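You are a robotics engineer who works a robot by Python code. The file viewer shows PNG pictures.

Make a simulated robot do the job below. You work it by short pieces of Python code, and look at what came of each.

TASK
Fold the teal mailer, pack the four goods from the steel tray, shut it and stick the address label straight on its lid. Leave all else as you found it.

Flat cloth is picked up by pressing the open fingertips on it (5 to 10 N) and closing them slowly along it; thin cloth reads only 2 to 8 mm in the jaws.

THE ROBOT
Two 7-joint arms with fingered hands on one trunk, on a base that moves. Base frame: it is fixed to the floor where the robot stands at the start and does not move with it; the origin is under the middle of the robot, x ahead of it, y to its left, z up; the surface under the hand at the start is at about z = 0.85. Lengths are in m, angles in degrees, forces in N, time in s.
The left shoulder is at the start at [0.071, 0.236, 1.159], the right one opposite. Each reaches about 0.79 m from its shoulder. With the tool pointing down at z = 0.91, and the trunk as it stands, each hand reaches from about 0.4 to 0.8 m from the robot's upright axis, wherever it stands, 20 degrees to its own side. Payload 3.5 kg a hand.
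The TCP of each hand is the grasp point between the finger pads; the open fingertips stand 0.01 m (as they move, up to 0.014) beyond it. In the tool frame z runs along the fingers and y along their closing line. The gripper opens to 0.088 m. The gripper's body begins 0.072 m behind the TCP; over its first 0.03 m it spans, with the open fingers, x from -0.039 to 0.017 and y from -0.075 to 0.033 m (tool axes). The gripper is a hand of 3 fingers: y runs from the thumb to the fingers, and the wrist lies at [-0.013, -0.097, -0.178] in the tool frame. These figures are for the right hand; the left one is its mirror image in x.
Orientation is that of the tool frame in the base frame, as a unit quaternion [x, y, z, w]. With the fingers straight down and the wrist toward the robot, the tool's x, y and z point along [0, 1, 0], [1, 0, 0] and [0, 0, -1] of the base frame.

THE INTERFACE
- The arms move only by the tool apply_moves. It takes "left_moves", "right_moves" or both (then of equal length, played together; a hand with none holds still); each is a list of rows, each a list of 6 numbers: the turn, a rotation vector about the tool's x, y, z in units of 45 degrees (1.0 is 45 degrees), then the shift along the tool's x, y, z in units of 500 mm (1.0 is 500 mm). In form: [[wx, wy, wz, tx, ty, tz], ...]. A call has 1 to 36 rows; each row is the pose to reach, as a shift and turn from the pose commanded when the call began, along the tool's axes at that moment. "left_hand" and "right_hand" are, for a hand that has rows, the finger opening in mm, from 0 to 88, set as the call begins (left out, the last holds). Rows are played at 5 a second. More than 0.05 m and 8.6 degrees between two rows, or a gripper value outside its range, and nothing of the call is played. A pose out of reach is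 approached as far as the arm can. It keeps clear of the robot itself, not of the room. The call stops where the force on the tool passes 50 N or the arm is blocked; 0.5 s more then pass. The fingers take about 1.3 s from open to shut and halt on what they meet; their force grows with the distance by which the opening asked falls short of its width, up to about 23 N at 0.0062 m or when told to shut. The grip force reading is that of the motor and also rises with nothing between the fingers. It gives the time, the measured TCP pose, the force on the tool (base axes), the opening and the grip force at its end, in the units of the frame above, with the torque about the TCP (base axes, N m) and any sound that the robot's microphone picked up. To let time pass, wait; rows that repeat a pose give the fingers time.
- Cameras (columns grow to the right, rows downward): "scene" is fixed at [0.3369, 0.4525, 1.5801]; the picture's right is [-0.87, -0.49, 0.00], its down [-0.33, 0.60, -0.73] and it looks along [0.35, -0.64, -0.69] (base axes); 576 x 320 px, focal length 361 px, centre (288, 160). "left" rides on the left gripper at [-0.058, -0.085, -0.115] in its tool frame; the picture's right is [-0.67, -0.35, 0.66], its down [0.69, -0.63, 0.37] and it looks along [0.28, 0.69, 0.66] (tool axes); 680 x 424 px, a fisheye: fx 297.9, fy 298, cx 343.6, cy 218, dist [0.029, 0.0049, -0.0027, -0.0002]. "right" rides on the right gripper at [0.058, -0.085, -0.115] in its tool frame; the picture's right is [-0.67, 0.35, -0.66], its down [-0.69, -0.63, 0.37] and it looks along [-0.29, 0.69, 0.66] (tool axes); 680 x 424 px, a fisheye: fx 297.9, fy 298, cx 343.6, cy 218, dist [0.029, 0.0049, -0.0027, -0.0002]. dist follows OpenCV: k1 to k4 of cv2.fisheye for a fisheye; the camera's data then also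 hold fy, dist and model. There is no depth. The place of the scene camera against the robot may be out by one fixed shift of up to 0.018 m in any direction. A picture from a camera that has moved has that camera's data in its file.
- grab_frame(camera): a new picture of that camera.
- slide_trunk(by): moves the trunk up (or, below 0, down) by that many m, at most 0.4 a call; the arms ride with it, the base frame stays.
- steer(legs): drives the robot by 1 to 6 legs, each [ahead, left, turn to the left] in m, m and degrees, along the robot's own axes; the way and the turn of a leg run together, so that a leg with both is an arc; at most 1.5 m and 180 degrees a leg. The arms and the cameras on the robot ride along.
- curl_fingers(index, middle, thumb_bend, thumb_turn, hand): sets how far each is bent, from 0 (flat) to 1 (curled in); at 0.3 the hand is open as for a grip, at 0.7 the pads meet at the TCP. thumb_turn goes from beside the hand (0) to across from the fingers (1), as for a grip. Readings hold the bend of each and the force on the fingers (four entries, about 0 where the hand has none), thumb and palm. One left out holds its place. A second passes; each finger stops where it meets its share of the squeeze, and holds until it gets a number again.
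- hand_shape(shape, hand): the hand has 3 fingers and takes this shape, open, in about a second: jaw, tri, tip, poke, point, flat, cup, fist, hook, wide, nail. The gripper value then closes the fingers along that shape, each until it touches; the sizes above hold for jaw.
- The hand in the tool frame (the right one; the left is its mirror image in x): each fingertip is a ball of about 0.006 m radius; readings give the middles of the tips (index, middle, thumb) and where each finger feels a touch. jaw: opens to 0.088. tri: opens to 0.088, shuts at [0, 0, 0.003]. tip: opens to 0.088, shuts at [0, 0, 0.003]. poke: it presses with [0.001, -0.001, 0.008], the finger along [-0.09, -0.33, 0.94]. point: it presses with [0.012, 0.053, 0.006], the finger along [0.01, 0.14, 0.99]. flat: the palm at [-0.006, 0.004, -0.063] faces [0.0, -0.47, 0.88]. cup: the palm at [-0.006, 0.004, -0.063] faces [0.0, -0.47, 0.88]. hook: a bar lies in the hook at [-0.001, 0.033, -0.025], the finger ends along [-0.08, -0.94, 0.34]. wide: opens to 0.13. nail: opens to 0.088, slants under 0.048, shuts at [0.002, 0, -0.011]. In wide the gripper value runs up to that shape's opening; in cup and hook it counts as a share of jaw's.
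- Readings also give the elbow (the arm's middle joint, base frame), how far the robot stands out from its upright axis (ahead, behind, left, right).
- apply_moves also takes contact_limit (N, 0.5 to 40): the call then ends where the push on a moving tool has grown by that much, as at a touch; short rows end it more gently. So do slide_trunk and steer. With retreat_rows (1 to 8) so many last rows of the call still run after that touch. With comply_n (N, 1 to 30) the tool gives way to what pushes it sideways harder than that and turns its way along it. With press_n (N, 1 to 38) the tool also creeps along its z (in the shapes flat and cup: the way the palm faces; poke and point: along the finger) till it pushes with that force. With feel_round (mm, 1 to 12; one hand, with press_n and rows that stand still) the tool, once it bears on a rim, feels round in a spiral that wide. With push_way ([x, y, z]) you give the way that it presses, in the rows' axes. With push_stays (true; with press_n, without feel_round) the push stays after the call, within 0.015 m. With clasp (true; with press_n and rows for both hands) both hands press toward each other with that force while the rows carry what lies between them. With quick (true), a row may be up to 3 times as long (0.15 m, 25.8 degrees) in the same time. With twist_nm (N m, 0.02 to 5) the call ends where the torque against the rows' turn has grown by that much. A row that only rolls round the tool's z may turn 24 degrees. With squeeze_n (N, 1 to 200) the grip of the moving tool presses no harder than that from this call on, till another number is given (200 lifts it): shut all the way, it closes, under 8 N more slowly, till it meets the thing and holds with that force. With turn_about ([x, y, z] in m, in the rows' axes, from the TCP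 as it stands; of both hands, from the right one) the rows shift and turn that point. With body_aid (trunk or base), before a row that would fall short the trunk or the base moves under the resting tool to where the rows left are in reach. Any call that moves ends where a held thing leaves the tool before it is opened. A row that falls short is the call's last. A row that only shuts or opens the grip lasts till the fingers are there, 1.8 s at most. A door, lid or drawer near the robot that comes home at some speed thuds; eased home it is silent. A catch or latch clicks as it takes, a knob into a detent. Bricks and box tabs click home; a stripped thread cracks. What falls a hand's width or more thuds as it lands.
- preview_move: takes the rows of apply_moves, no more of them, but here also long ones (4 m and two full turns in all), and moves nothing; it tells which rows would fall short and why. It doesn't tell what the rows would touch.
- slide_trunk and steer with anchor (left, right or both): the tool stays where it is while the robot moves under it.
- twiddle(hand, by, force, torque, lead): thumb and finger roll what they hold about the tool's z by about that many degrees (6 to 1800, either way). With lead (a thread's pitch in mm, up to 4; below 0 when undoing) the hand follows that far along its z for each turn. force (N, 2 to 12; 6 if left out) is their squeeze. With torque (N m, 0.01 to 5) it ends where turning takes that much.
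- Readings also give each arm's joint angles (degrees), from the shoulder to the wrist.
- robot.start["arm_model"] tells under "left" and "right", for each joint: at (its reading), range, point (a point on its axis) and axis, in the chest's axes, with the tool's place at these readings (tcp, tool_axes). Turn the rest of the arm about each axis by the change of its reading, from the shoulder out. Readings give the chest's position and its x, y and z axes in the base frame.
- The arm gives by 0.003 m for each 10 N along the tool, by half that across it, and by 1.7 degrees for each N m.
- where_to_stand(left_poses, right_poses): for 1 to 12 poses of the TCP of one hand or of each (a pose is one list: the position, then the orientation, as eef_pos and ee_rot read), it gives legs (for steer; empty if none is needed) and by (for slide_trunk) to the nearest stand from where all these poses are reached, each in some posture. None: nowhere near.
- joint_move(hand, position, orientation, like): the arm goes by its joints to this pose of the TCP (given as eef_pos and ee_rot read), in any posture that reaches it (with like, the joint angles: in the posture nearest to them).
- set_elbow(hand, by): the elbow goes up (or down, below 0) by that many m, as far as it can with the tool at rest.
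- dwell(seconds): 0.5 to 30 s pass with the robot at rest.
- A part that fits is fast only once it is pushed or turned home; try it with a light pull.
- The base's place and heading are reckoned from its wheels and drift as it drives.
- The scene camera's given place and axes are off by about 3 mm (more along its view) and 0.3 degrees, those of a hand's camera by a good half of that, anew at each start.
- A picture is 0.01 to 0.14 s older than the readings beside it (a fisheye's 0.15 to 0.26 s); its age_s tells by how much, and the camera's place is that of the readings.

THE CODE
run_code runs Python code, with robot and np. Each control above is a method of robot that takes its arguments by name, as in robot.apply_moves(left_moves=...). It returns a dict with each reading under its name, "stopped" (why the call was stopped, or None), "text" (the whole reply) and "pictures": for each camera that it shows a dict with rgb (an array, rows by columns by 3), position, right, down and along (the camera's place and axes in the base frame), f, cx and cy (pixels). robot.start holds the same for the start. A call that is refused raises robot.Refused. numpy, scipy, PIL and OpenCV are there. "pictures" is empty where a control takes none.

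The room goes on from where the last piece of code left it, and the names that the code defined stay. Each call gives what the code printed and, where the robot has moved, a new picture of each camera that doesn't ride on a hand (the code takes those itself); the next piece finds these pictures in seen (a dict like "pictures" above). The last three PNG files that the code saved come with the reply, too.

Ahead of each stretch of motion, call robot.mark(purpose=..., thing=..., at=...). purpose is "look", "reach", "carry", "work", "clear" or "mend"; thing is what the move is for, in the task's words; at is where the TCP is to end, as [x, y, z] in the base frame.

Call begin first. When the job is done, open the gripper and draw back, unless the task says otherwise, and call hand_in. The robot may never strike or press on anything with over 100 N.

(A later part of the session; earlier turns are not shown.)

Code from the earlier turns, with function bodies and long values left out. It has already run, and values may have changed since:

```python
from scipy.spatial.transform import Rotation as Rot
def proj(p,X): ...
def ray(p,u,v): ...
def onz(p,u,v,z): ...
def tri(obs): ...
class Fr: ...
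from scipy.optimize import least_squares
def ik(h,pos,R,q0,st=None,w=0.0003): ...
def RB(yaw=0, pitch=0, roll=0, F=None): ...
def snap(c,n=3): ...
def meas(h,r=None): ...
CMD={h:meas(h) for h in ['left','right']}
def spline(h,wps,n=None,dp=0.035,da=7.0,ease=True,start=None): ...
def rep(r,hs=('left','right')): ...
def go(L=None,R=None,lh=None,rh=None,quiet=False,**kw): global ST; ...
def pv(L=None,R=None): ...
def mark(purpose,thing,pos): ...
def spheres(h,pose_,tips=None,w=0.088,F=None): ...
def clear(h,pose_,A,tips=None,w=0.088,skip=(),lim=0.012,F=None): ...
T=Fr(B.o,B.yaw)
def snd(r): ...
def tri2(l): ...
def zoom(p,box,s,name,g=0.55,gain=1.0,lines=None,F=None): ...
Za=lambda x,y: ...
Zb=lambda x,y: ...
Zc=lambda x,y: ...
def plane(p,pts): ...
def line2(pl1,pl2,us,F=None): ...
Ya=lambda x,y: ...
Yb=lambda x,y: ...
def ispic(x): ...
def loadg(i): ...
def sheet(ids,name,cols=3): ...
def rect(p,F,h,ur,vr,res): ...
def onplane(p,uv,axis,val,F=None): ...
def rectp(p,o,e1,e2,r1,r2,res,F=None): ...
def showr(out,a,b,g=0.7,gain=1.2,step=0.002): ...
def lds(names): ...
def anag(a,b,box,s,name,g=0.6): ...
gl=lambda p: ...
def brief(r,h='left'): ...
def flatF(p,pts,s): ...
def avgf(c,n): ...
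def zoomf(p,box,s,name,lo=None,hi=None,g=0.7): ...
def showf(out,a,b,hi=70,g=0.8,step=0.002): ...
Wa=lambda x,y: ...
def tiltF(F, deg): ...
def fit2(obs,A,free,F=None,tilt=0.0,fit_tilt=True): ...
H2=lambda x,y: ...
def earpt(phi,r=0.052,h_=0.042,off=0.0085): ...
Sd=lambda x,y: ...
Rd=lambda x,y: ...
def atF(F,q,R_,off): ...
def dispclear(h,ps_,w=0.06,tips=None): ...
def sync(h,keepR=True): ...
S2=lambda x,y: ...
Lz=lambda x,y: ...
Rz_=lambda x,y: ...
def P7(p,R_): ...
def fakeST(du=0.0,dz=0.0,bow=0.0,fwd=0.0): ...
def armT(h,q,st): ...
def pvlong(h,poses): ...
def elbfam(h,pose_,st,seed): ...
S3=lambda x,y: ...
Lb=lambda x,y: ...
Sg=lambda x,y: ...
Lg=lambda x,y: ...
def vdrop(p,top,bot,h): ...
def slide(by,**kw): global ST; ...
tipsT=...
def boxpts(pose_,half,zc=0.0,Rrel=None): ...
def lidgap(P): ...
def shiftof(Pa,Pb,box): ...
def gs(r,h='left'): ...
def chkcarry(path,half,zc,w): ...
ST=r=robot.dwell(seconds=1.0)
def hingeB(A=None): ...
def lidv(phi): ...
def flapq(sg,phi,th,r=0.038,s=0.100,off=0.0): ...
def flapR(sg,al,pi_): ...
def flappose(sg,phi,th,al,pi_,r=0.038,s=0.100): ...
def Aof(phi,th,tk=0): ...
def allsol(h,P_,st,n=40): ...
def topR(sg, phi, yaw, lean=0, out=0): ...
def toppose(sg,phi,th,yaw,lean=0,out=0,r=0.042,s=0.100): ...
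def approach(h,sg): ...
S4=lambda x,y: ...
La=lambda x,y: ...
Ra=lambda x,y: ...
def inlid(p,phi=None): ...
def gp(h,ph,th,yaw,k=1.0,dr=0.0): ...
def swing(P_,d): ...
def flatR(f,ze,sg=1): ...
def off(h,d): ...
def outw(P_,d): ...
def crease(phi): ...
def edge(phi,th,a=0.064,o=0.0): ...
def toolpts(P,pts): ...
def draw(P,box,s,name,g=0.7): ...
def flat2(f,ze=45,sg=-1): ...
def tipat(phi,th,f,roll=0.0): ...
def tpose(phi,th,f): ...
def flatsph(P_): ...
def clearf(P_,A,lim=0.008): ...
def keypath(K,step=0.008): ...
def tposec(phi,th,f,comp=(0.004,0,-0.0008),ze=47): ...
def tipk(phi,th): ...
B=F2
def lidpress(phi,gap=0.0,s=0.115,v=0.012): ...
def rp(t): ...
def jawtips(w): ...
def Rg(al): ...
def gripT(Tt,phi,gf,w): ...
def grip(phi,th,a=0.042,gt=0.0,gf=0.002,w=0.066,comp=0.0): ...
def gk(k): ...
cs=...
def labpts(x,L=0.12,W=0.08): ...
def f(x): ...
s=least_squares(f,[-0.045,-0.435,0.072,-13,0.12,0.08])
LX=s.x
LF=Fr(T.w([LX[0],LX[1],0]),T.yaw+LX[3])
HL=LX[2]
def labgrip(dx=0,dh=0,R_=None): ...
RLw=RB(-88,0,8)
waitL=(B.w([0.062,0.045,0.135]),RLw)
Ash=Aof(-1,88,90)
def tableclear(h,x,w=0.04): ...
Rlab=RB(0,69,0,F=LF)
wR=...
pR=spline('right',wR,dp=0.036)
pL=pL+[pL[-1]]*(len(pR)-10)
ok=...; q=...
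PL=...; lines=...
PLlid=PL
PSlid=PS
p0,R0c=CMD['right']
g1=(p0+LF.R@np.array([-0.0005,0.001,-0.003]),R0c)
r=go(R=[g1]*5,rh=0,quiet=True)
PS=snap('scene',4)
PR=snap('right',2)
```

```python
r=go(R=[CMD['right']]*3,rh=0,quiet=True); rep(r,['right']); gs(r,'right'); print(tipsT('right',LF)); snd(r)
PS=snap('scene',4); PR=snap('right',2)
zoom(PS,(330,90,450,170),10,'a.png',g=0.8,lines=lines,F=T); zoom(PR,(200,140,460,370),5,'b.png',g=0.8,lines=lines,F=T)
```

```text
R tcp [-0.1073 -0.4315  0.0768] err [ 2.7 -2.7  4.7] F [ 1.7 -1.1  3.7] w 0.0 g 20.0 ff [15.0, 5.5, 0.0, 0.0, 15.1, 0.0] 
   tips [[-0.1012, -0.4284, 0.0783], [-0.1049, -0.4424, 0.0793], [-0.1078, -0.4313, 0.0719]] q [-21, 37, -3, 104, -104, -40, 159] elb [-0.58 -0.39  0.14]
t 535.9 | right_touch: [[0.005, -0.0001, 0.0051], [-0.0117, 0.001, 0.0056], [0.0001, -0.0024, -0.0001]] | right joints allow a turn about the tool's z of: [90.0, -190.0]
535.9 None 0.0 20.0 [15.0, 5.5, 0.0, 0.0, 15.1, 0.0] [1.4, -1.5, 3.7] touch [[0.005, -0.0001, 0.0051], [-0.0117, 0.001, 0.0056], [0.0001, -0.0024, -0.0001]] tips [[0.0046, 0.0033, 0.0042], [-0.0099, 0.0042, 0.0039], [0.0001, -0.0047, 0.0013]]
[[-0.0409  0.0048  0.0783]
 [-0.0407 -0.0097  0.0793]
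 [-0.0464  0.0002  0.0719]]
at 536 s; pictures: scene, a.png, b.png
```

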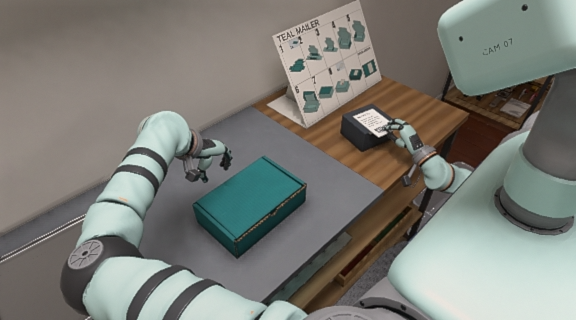

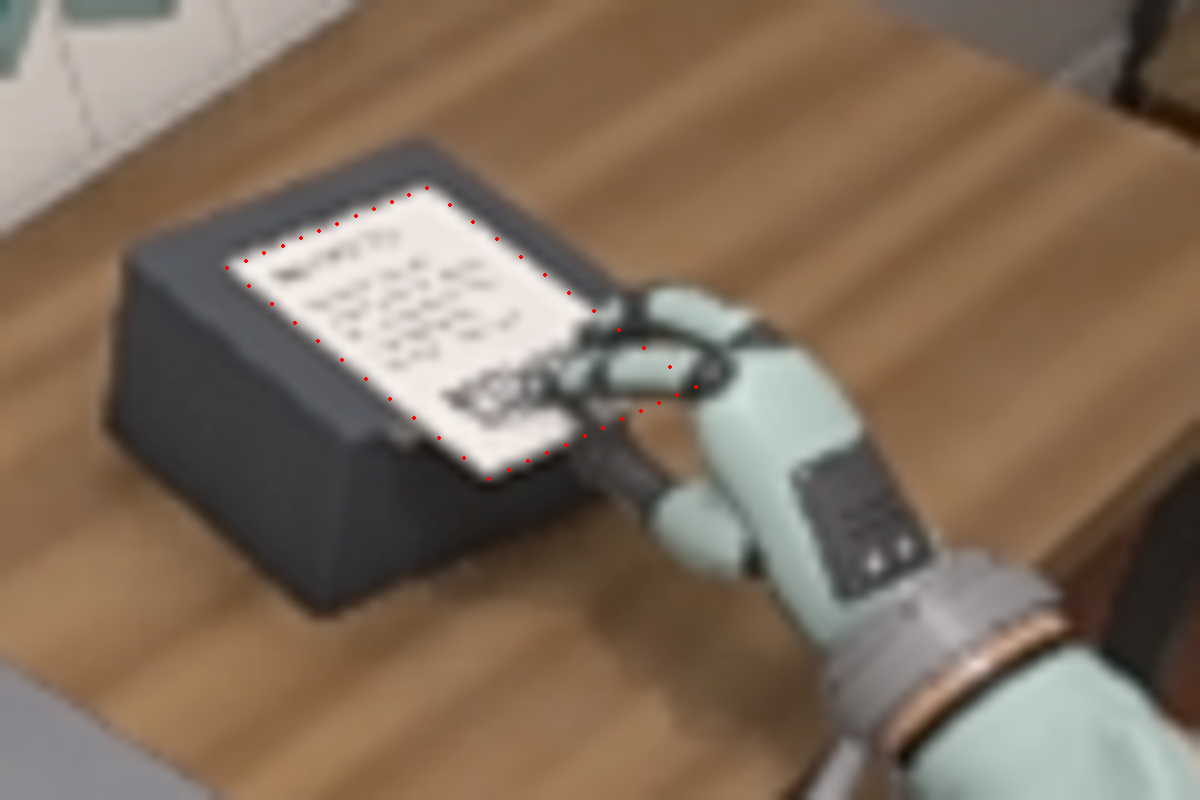

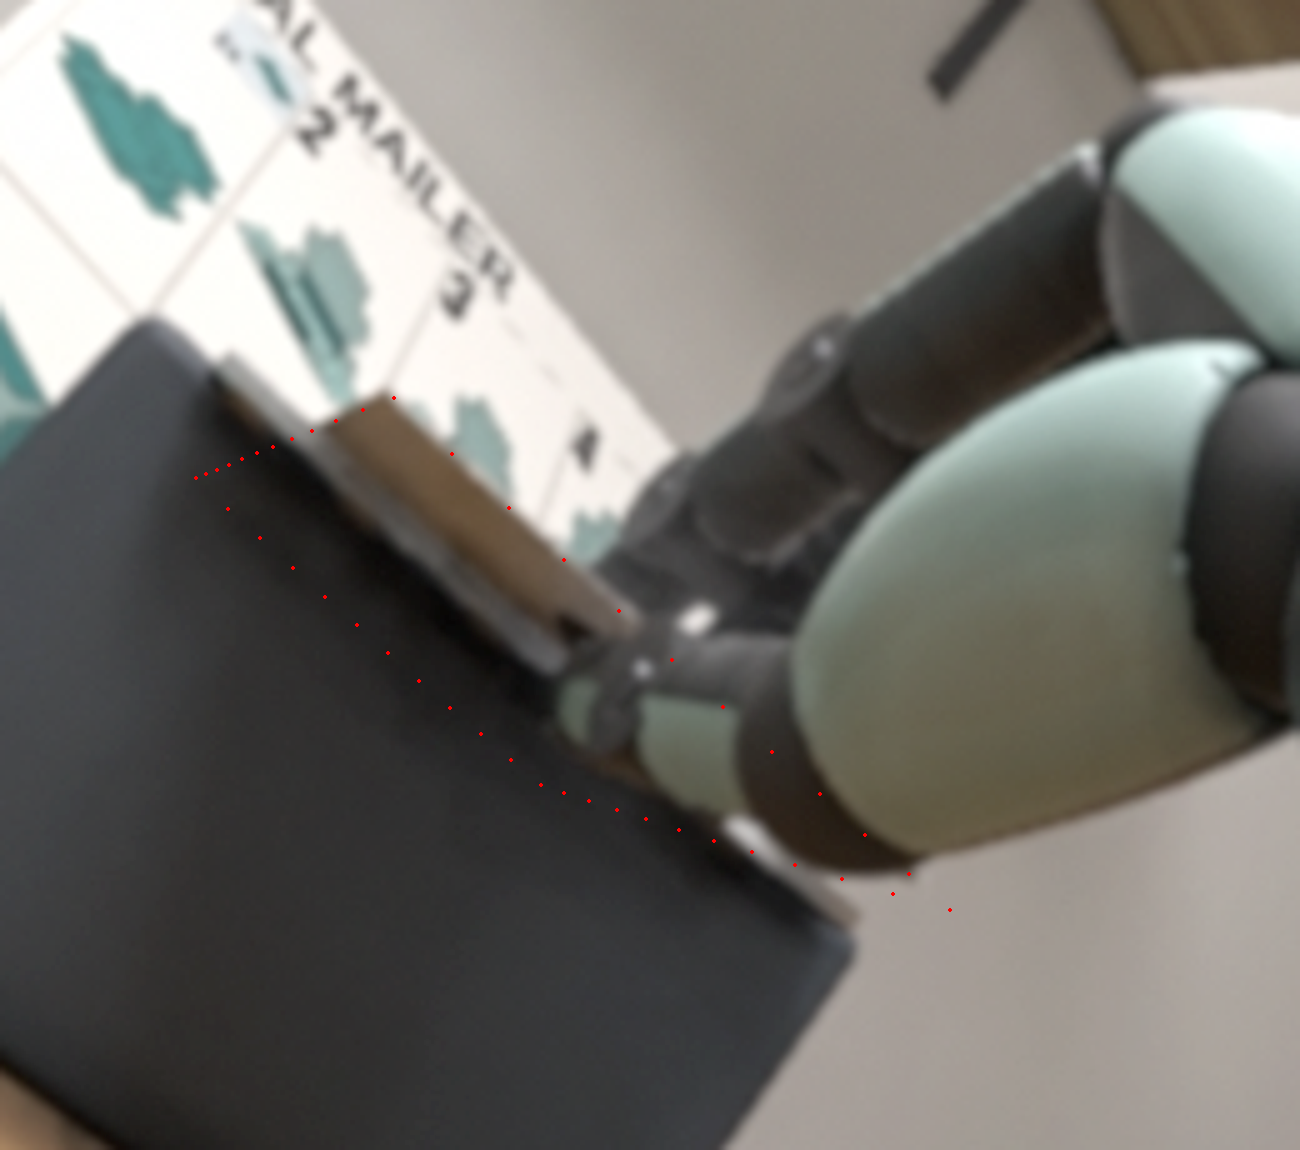

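```python
p0,R0c=CMD['right']
wR=[(p0+LF.R@np.array([-0.005,0,0.016]),RB(0,71,0,F=LF)),(p0+LF.R@np.array([-0.018,0.004,0.048]),RB(1,77,0,F=LF))]
pR=spline('right',wR,dp=0.009); print(len(pR))
r=pv(R=pR)
if 'every row' in r['text']:
    mark('carry','address label',pR[-1][0])
    r=go(R=pR,quiet=True,contact_limit=14); rep(r,['right']); gs(r,'right'); print(tipsT('right',LF)); snd(r)
    PS=snap('scene',6); PR=snap('right',2); PL=snap('left',3)
    zoom(PS,(330,80,450,160),10,'a.png',g=0.8,lines=lines,F=T); zoom(PR,(170,140,460,390),4.5,'b.png',g=0.8); zoom(PL,(270,0,400,100),9,'c.png',g=0.8)
```

```text
8
preview: every row is in reach
right fingertips at the last pose, as now bent (base frame): [[0.48, -0.371, 0.977], [0.472, -0.384, 0.978], [0.474, -0.374, 0.97]]
R tcp [-0.1242 -0.4212  0.1229] err [ 2.2 -0.9  2.8] F [-0.3 -0.9 -0.6] w 0.0 g 19.8 ff [11.7, 5.1, 0.0, 0.0, 17.0, 0.0] 
   tips [[-0.1204, -0.4166, 0.1251], [-0.1226, -0.4296, 0.1253], [-0.1241, -0.4205, 0.119]] q [-24, 37, -1, 110, -108, -45, 163] elb [-0.6  -0.39  0.15]
t 539.0 | right_touch: [[0.006, -0.001, 0.0023], [-0.0087, 0.0002, 0.0011], [-0.0001, -0.0003, 0.0022]] | right joints allow a turn about the tool's z of: [100.0, -170.0]
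539.0 None 0.0 19.8 [11.7, 5.1, 0.0, 0.0, 17.0, 0.0] [-0.5, -0.8, -0.6] touch [[0.006, -0.001, 0.0023], [-0.0087, 0.0002, 0.0011], [-0.0001, -0.0003, 0.0022]] tips [[0.0054, 0.0028, 0.002], [-0.0078, 0.0032, 0.003], [0.0007, -0.0038, 0.0009]]
[[-0.0624  0.0112  0.1251]
 [-0.0611 -0.002   0.1253]
 [-0.065   0.0064  0.119 ]]
at 539 s; pictures: scene, a.png, b.png, c.png
```

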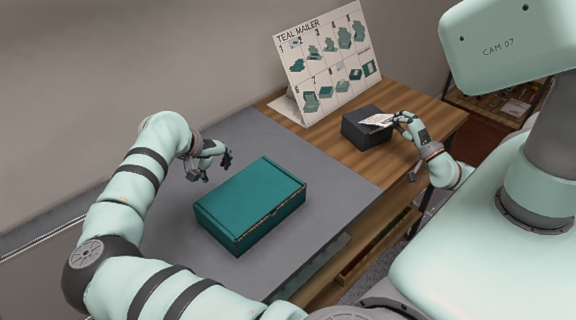

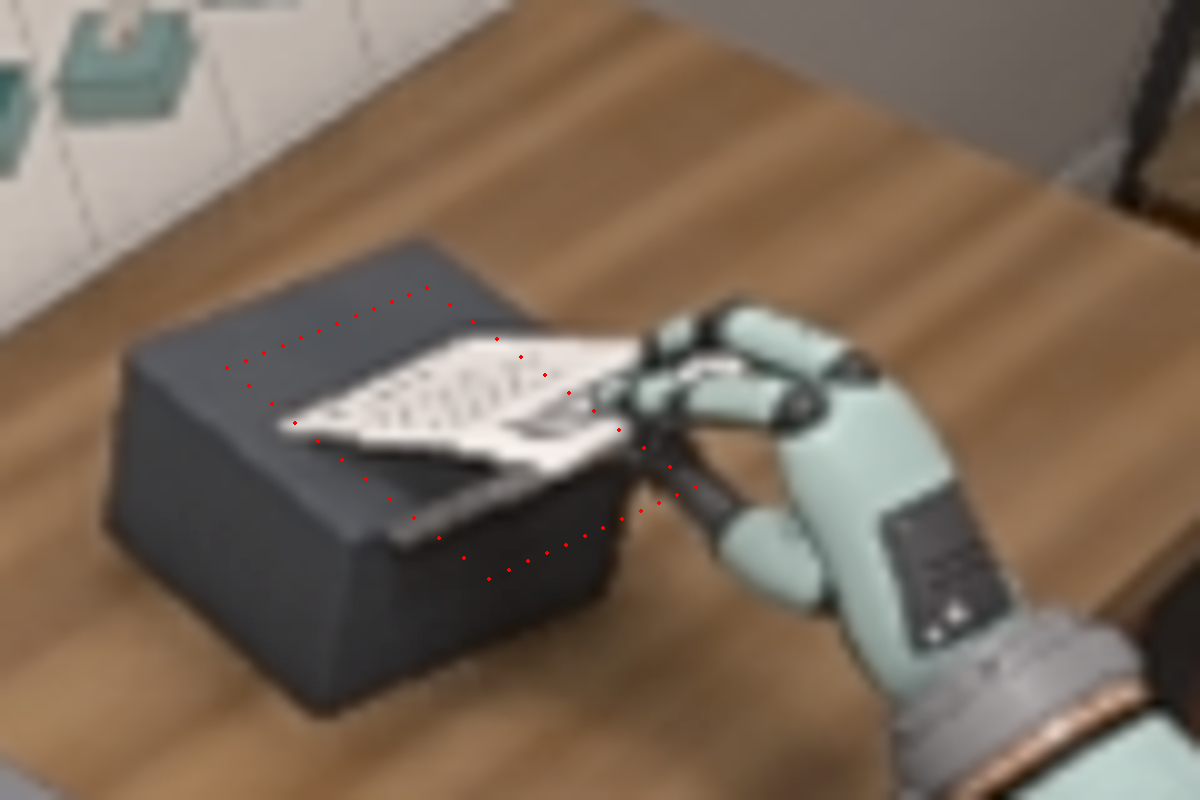

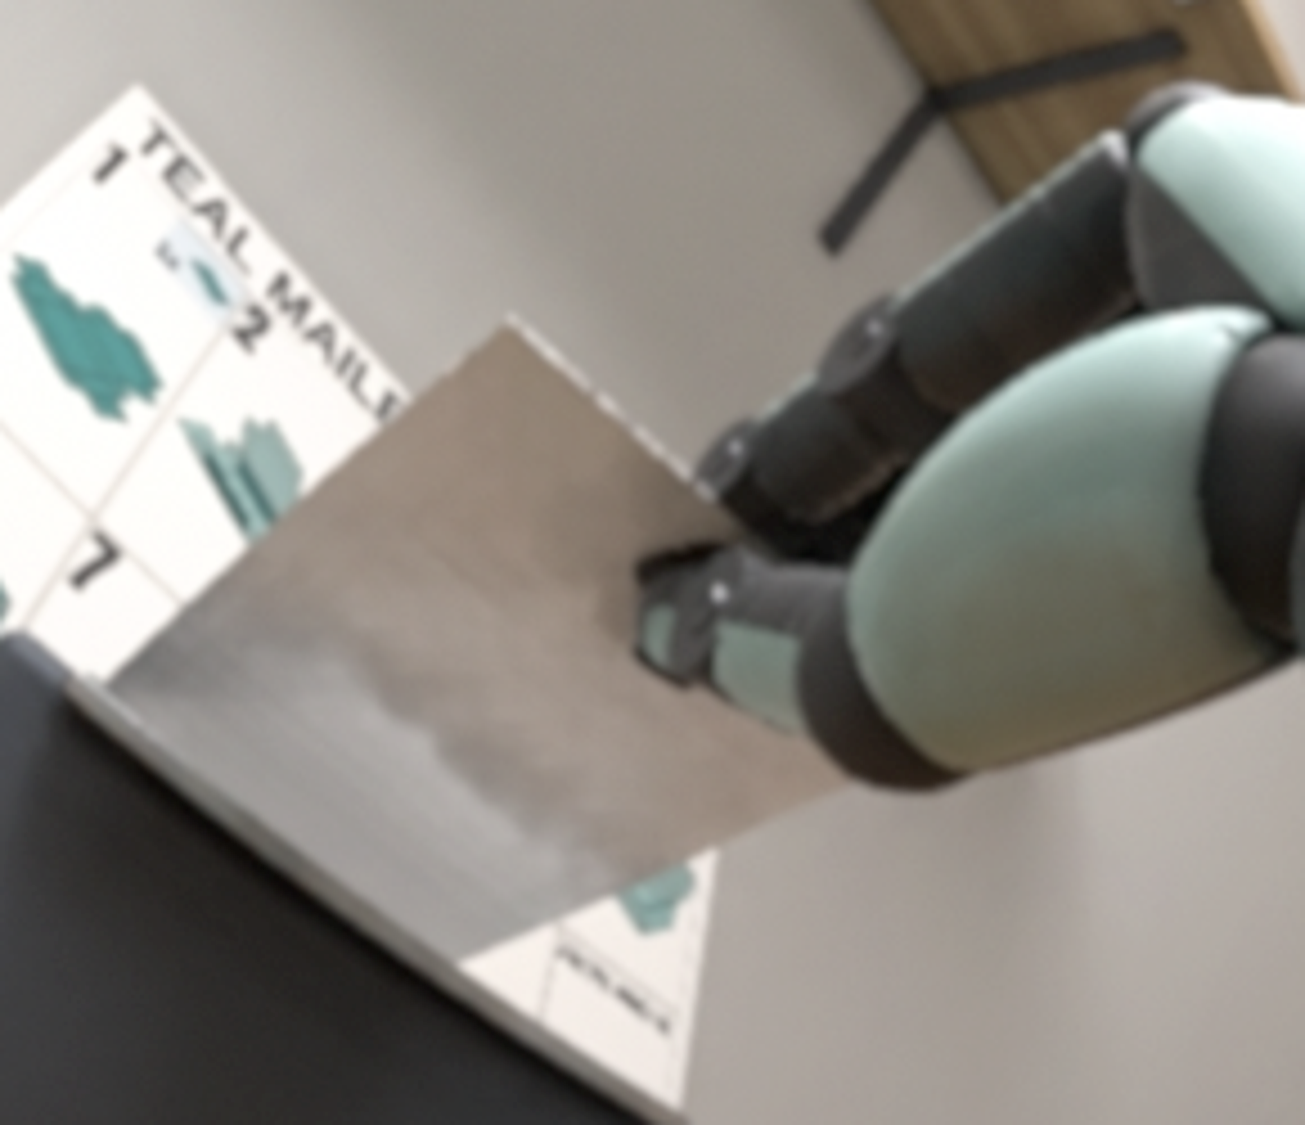

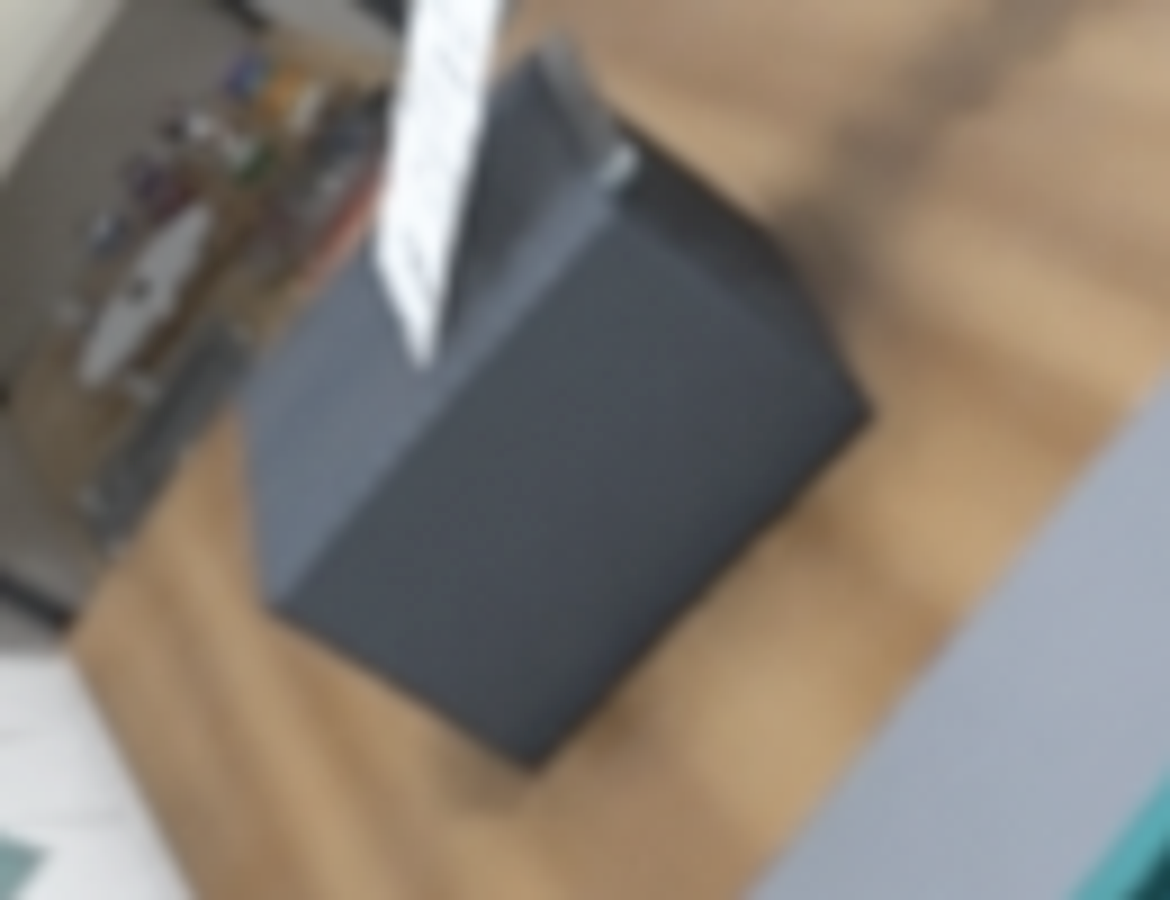

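```python
LL,LW=0.118,0.080
CN={'NL':(-1,1),'NR':(-1,-1),'FR':(1,-1),'FL':(1,1)}
def labcorn(c,R_): return {k:c+R_@np.array([a*LL/2,b*LW/2,0]) for k,(a,b) in CN.items()}
def labfit(pts,edges,c0,R0_):
    def mk(x): return c0+x[:3]/1000,Rot.from_rotvec(np.radians(x[3:])).as_matrix()@R0_
    def f(x):
        C=labcorn(*mk(x)); res=[]
        for P,k,u,v in pts: res+=list((proj(P,C[k])+0.5-[u,v]))
        for P,k1,k2,u,v in edges:
            d=ray(P,u-0.5,v-0.5); n=np.cross(C[k1]-P['position'],C[k2]-P['position']); res.append(d@n/np.linalg.norm(n)*P['f'])
        return np.array(res)
    s=least_squares(f,np.zeros(6),loss='soft_l1'); print('res px',s.fun.round(1)); return mk(s.x)
def labrep(c,R_,F):
    e=Rot.from_matrix(F.R.T@R_).as_euler('ZYX',degrees=True); print('centre',F.l(c).round(4),'yaw,down,roll',e.round(1),{k:F.l(v).round(4).tolist() for k,v in labcorn(c,R_).items()})
    p_,Rt=meas('right'); A_=np.array([[0,1,0],[0,0,1],[1,0,0.]]).T
    print('in tool: centre',(Rt.T@(c-p_)).round(4),'x axis',(Rt.T@R_[:,0]).round(3),'normal',(Rt.T@R_[:,2]).round(3),'pinch in label',(R_.T@(p_+Rt@np.array([0,0,0.002])-c)).round(4))
pts=[(PR,'NL',283.3,210),(PS,'FL',357.7,122.8),(PS,'FR',376.3,113.7),(PS,'NL',385.3,127.2),(PS,'NR',404.5,115.7),(PL,'FL',317.2,40.9),(PL,'FR',311.8,28.3)]
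edges=[(PR,'NL','FL',194,292.4),(PR,'NR','FR',273.3,353.8),(PR,'NR','FR',357.8,315.6),(PR,'NL','NR',325.6,248.2)]
cL,RLb=labfit(pts,edges,LF.w([-0.02,0.005,0.1]),LF.R@Rot.from_euler('y',28,degrees=True).as_matrix()); labrep(cL,RLb,LF)
```

```text
res px [-0.5  0.  -0.7  0.6  0.4 -1.2 -0.7  0.1  1.1 -0.5  0.6  2.6 -2.1  0.7
 -0.2  0.   2.4  1.4]
centre [-0.0211  0.0069  0.1019] yaw,down,roll [ 0.2 27.7 -5.7] {'NL': [-0.0753, 0.0465, 0.1258], 'NR': [-0.0714, -0.0331, 0.1328], 'FR': [0.0331, -0.0327, 0.078], 'FL': [0.0291, 0.0469, 0.071]}
in tool: centre [ 0.0004 -0.0102  0.0475] x axis [-0.012 -0.245  0.969] normal [0.088 0.965 0.245] pinch in label [-0.0466 -0.0008 -0.0013]
at 539 s; pictures: none, as the robot has not moved
```

```python
zoom(PLlid,(320,30,680,400),3.6,'a.png',g=0.8); zoom(PSlid,(185,145,325,265),8,'b.png',g=0.6)
p_,Rt=meas('right'); cT=Rt.T@(cL-p_); RT=Rt.T@RLb
def tool_for(c,R_): Rn=R_@RT.T; return (c-Rn@cT,Rn)
def labpose(ufar,v,hfar,down,yaw=0,F=None):
    F=F or B; R_=F.R@Rot.from_euler('ZY',[yaw,down],degrees=True).as_matrix(); return (F.w([ufar,v,hfar])-R_[:,0]*LL/2,R_)
over=tool_for(*labpose(0.066,0,0.088,28))
wR=[(T.w([-0.128,-0.405,0.150]),RB(-9,76,0,F=T)),(T.w([-0.085,-0.27,0.155]),RB(-2,76,0,F=T)),(T.w([-0.045,-0.10,0.152]),over[1]),over]
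pR=spline('right',wR,dp=0.036); print(len(pR),B.l(over[0]).round(3),(B.R.T@over[1]).round(2))
q=np.array(ST['right_joint angles'],float)
for i,x in enumerate(pR):
    q,e,a_=ik('right',*x,q,ST); s0,e0,w0=armT('right',q,ST); C=labcorn(x[0]+x[1]@cT,x[1]@RT)
    print(i,T.l(x[0]).round(3),'FL',T.l(C['FL']).round(3),round(e,1),q.round(),e0,np.linalg.norm(w0-s0).round(2))
pv(R=pR);
for dn_,lab in ((28,28),(13,28),(13,20)):
    c,R_=labpose(0.066,0,0.070,dn_); pin=c+R_@np.array([-0.0466,0,0]); Rn=labpose(0,0,0,lab)[1]@RT.T; x=(pin-Rn@np.array([0,0,0.002]),Rn)
    q,e,a_=ik('right',*x,q,ST); print(dn_,lab,B.l(x[0]).round(3),clear('right',x,Ash,w=0.0,lim=0.02),tableclear('right',x,0),q.round(),round(e,1))
```

```text
16 [-0.03  -0.001  0.137] [[ 0.03  0.24  0.97]
 [ 1.   -0.09 -0.01]
 [ 0.08  0.97 -0.24]]
0 [-0.124 -0.409  0.142] FL [-0.024 -0.387  0.09 ] 0.0 [ -27.   38.    1.  115. -107.  -43.  163.] [-0.596 -0.404  0.162] 0.37
1 [-0.128 -0.401  0.151] FL [-0.028 -0.376  0.098] 0.0 [ -29.   39.    1.  117. -106.  -42.  162.] [-0.602 -0.407  0.168] 0.36
2 [-0.123 -0.383  0.152] FL [-0.024 -0.356  0.1  ] 0.0 [ -28.   39.   -1.  119. -106.  -41.  160.] [-0.598 -0.404  0.163] 0.35
3 [-0.113 -0.355  0.154] FL [-0.015 -0.325  0.101] 0.0 [ -25.   36.   -3.  120. -106.  -38.  155.] [-0.589 -0.394  0.151] 0.34
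4 [-0.101 -0.319  0.155] FL [-0.004 -0.287  0.102] 0.0 [ -22.   33.   -7.  121. -106.  -35.  148.] [-0.576 -0.379  0.134] 0.34
5 [-0.089 -0.282  0.155] FL [ 0.007 -0.247  0.102] 0.0 [ -19.   29.  -10.  122. -106.  -33.  142.] [-0.562 -0.362  0.118] 0.34
6 [-0.079 -0.25   0.155] FL [ 0.016 -0.212  0.103] 0.0 [ -16.   25.  -13.  122. -106.  -31.  136.] [-0.55  -0.341  0.104] 0.34
7 [-0.071 -0.217  0.155] FL [ 0.025 -0.178  0.103] 0.0 [ -14.   20.  -16.  121. -106.  -30.  131.] [-0.539 -0.316  0.091] 0.34
8 [-0.062 -0.183  0.154] FL [ 0.033 -0.143  0.103] 0.0 [ -12.   15.  -19.  119. -107.  -30.  127.] [-0.527 -0.291  0.082] 0.35
9 [-0.055 -0.151  0.153] FL [ 0.04  -0.109  0.103] 0.0 [  -9.   11.  -22.  117. -107.  -30.  125.] [-0.515 -0.268  0.075] 0.36
10 [-0.048 -0.119  0.153] FL [ 0.046 -0.075  0.103] 0.0 [  -7.    7.  -25.  114. -108.  -32.  123.] [-0.504 -0.246  0.071] 0.37
11 [-0.043 -0.088  0.151] FL [ 0.051 -0.044  0.103] 0.0 [  -6.    3.  -28.  111. -109.  -34.  122.] [-0.494 -0.227  0.069] 0.38
12 [-0.039 -0.06   0.149] FL [ 0.055 -0.015  0.1  ] 0.0 [  -4.    0.  -30.  108. -111.  -36.  122.] [-0.485 -0.208  0.069] 0.39
13 [-0.036 -0.033  0.145] FL [0.059 0.011 0.096] 0.0 [  -2.   -3.  -32.  104. -112.  -39.  122.] [-0.476 -0.193  0.07 ] 0.41
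14 [-0.033 -0.009  0.141] FL [0.061 0.035 0.092] 0.0 [  -0.   -5.  -34.  100. -113.  -42.  123.] [-0.468 -0.179  0.071] 0.42
15 [-0.031  0.011  0.137] FL [0.063 0.056 0.088] 0.0 [   1.   -7.  -35.   96. -114.  -44.  124.] [-0.46  -0.166  0.073] 0.44
preview: every row is in reach
right fingertips at the last pose, as now bent (base frame): [[0.672, 0.015, 0.991], [0.669, 0.002, 0.991], [0.667, 0.012, 0.985]]
28 28 [-0.029  0.     0.12 ] {} ('wrist', 15) [   2.   -7.  -36.   92. -115.  -47.  129.] 0.0
13 28 [-0.039  0.     0.094] {'front/tha': 9, 'front/thb': 8, 'lid/tha': 17, 'lid/thb': 6, 'lid/thtip': 9, 'tuck/tha': 17, 'tuck/thb': 7, 'tuck/thtip': 13} ('wrist', 0) [   1.   -5.  -37.   88. -116.  -52.  135.] 0.0
13 20 [-0.039  0.     0.094] {'front/tha': 3, 'front/thb': 4, 'lid/tha': 12, 'lid/thb': 3, 'lid/thtip': 7, 'tuck/tha': 12, 'tuck/thb': 3, 'tuck/thtip': 12} ('wrist', -23) [   5.   -4.  -39.   81. -119.  -64.  148.] 0.0
at 539 s; pictures: scene, a.png, b.png
```

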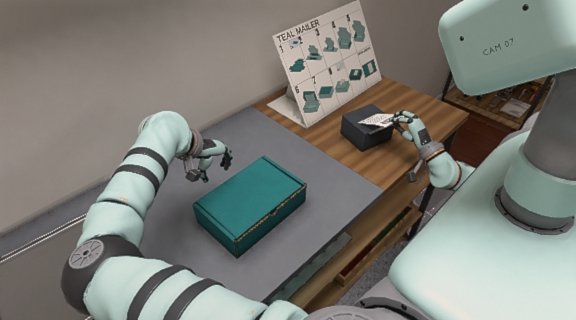

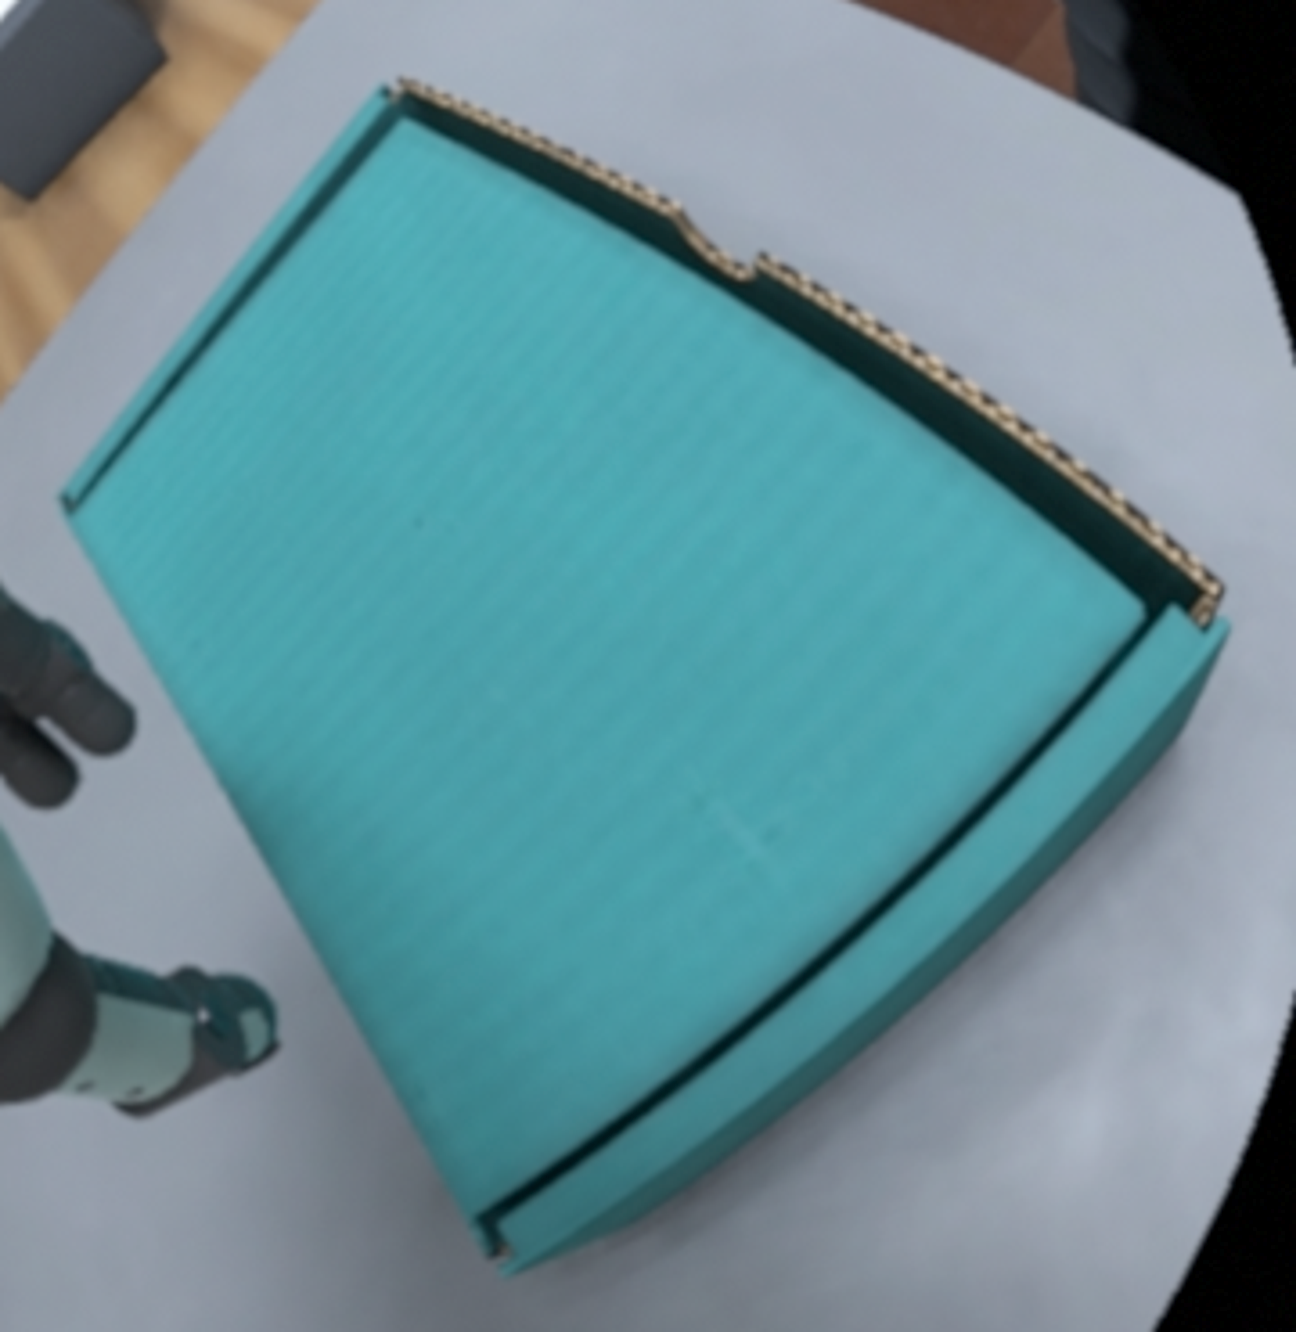

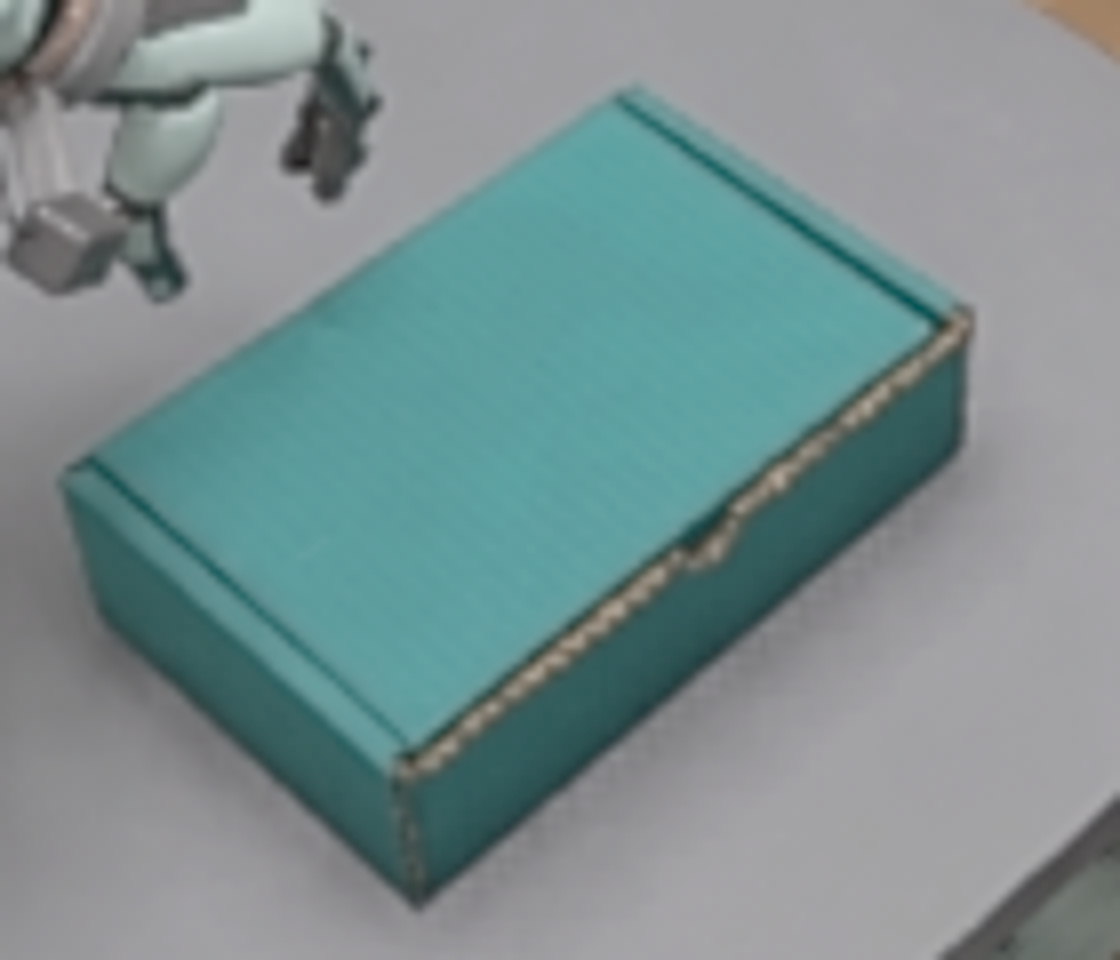

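```python
lc={'FRt':((302.3,186),(431.9,62.8)),'FLt':((236.5,238.5),(638.6,198.9)),'BR':((261.6,157.5),(340,172.2)),'BL':((197.1,202.3),(452.8,368.9))}
Xs={}
for k,(a,b) in lc.items():
    X,e=tri([(PSlid,a[0]-0.5,a[1]-0.5),(PLlid,b[0]-0.5,b[1]-0.5)]); hz=0.852+(0.0655 if k[0]=='F' else 0.070)
    Xs[k]=onz(PLlid,b[0]-0.5,b[1]-0.5,hz); print(k,B.l(X).round(4),np.round(e,4),'left cam on plane',B.l(Xs[k]).round(4),'scene on plane',B.l(onz(PSlid,a[0]-0.5,a[1]-0.5,hz)).round(4))
P={k:B.l(v) for k,v in Xs.items()}
ang=lambda d:np.degrees(np.arctan2(d[1],d[0]))
print('yaws',ang(P['BL']-P['FLt']),ang(P['BR']-P['FRt']),ang(P['FLt']-P['FRt'])-90,ang(P['BL']-P['BR'])-90,'centre',np.mean(list(P.values()),0).round(4))
```

```text
FRt [-0.0687 -0.1099  0.0652] [0.0002 0.0002] left cam on plane [-0.0685 -0.1097  0.0655] scene on plane [-0.069  -0.1095  0.0655]
FLt [-0.0675  0.1026  0.0651] [0.0015 0.0015] left cam on plane [-0.0679  0.1012  0.0655] scene on plane [-0.0676  0.1044  0.0655]
BR [ 0.0728 -0.1057  0.074 ] [0.0005 0.0005] left cam on plane [ 0.0744 -0.1108  0.07  ] scene on plane [ 0.0766 -0.1089  0.07  ]
BL [0.0778 0.1016 0.0662] [0.0003 0.0003] left cam on plane [0.0756 0.102  0.07  ] scene on plane [0.0749 0.1033 0.07  ]
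yaws 0.3319016115159525 -0.4109844538474585 -0.17798962006281727 -0.3355815955410577 centre [ 0.0034 -0.0043  0.0677]
at 539 s; pictures: none, as the robot has not moved
```

```python
LD=Fr(B.w([0.0034,-0.004,0]),B.yaw-0.2)
over=tool_for(*labpose(0.059,0,0.088,35,F=LD))
wR=[(T.w([-0.128,-0.408,0.152]),RB(-10,76,0,F=T)),(T.w([-0.085,-0.27,0.163]),RB(-2,73,0,F=T)),(T.w([-0.040,-0.10,0.164]),over[1]),over]
pRc=spline('right',wR,dp=0.036); print(len(pRc),B.l(over[0]).round(3))
q=np.array(ST['right_joint angles'],float)
for i,x in enumerate(pRc):
    q,e,a_=ik('right',*x,q,ST); C=labcorn(x[0]+x[1]@cT,x[1]@RT)
    if i%3==0 or i==len(pRc)-1: print(i,T.l(x[0]).round(3),'FL',T.l(C['FL']).round(3),round(e,1),q.round(),tableclear('right',x,0))
r=pv(R=pRc)
if 'every row' in r['text']:
    mark('carry','address label',pRc[-1][0])
    r=go(R=pRc[:7],quiet=True); rep(r,['right']); gs(r,'right'); snd(r)
    PS=snap('scene',4); PR=snap('right',2); PL=snap('left',2)
    def lablines(c,R_,F=B):
        C=labcorn(c,R_); ks=['NL','NR','FR','FL']; return [(F.l(C[ks[i]]),F.l(C[ks[(i+1)%4]]),(255,0,0)) for i in range(4)]
    p_,Rt=meas('right'); ln=lablines(p_+Rt@cT,Rt@RT)
    zoom(PS,(290,90,430,190),8,'a.png',g=0.8,lines=ln); zoom(PR,(150,140,460,410),4,'b.png',g=0.8,lines=ln); zoom(PL,(280,0,480,130),6,'c.png',g=0.8,lines=ln)
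```

```text
16 [-0.027 -0.005  0.148]
0 [-0.124 -0.411  0.142] FL [-0.023 -0.39   0.091] 0.0 [ -27.   38.    1.  115. -106.  -43.  162.] ('cam', 79)
3 [-0.114 -0.361  0.16 ] FL [-0.017 -0.333  0.105] 0.0 [ -26.   36.   -1.  122. -104.  -35.  151.] ('cam', 96)
6 [-0.08  -0.253  0.163] FL [ 0.012 -0.216  0.105] 0.0 [-18.  22. -10. 126. -97. -23. 123.] ('wrist', 91)
9 [-0.052 -0.155  0.164] FL [ 0.038 -0.113  0.104] 0.0 [-11.   6. -18. 123. -86. -20.  95.] ('wrist', 84)
12 [-0.035 -0.064  0.161] FL [ 0.053 -0.02   0.101] 0.0 [ -5.  -4. -28. 114. -90. -27.  93.] ('wrist', 79)
15 [-0.028  0.007  0.148] FL [0.06  0.051 0.088] 0.0 [ -0.  -9. -34. 103. -98. -37. 102.] ('wrist', 64)
preview: every row is in reach
right fingertips at the last pose, as now bent (base frame): [[0.674, 0.01, 1.002], [0.671, -0.002, 1.002], [0.669, 0.007, 0.996]]
R tcp [-0.0883 -0.2647  0.1636] err [ 1.  -1.9  0.4] F [-0.3  0.8 -0.2] w 0.0 g 20.2 ff [11.9, 6.3, 0.0, 0.0, 18.0, 0.0] 
   tips [[-0.0852, -0.2595, 0.1657], [-0.0867, -0.2746, 0.166], [-0.0886, -0.2639, 0.1597]] q [-18, 21, -8, 127, -94, -20, 118] elb [-0.57 -0.31  0.1 ]
t 541.4 | right_touch: [[0.0051, -0.0008, 0.0029], [-0.0101, 0.0004, 0.0008], [0.0001, -0.0012, 0.0014]] | right joints allow a turn about the tool's z of: [40.0, -180.0]
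541.4 None 0.0 20.2 [11.9, 6.3, 0.0, 0.0, 18.0, 0.0] [-0.1, 0.8, -0.2] touch [[0.0051, -0.0008, 0.0029], [-0.0101, 0.0004, 0.0008], [0.0001, -0.0012, 0.0014]] tips [[0.0054, 0.0028, 0.002], [-0.0098, 0.003, 0.0014], [0.0007, -0.0038, 0.0009]]
at 541 s; pictures: scene, a.png, b.png, c.png
```

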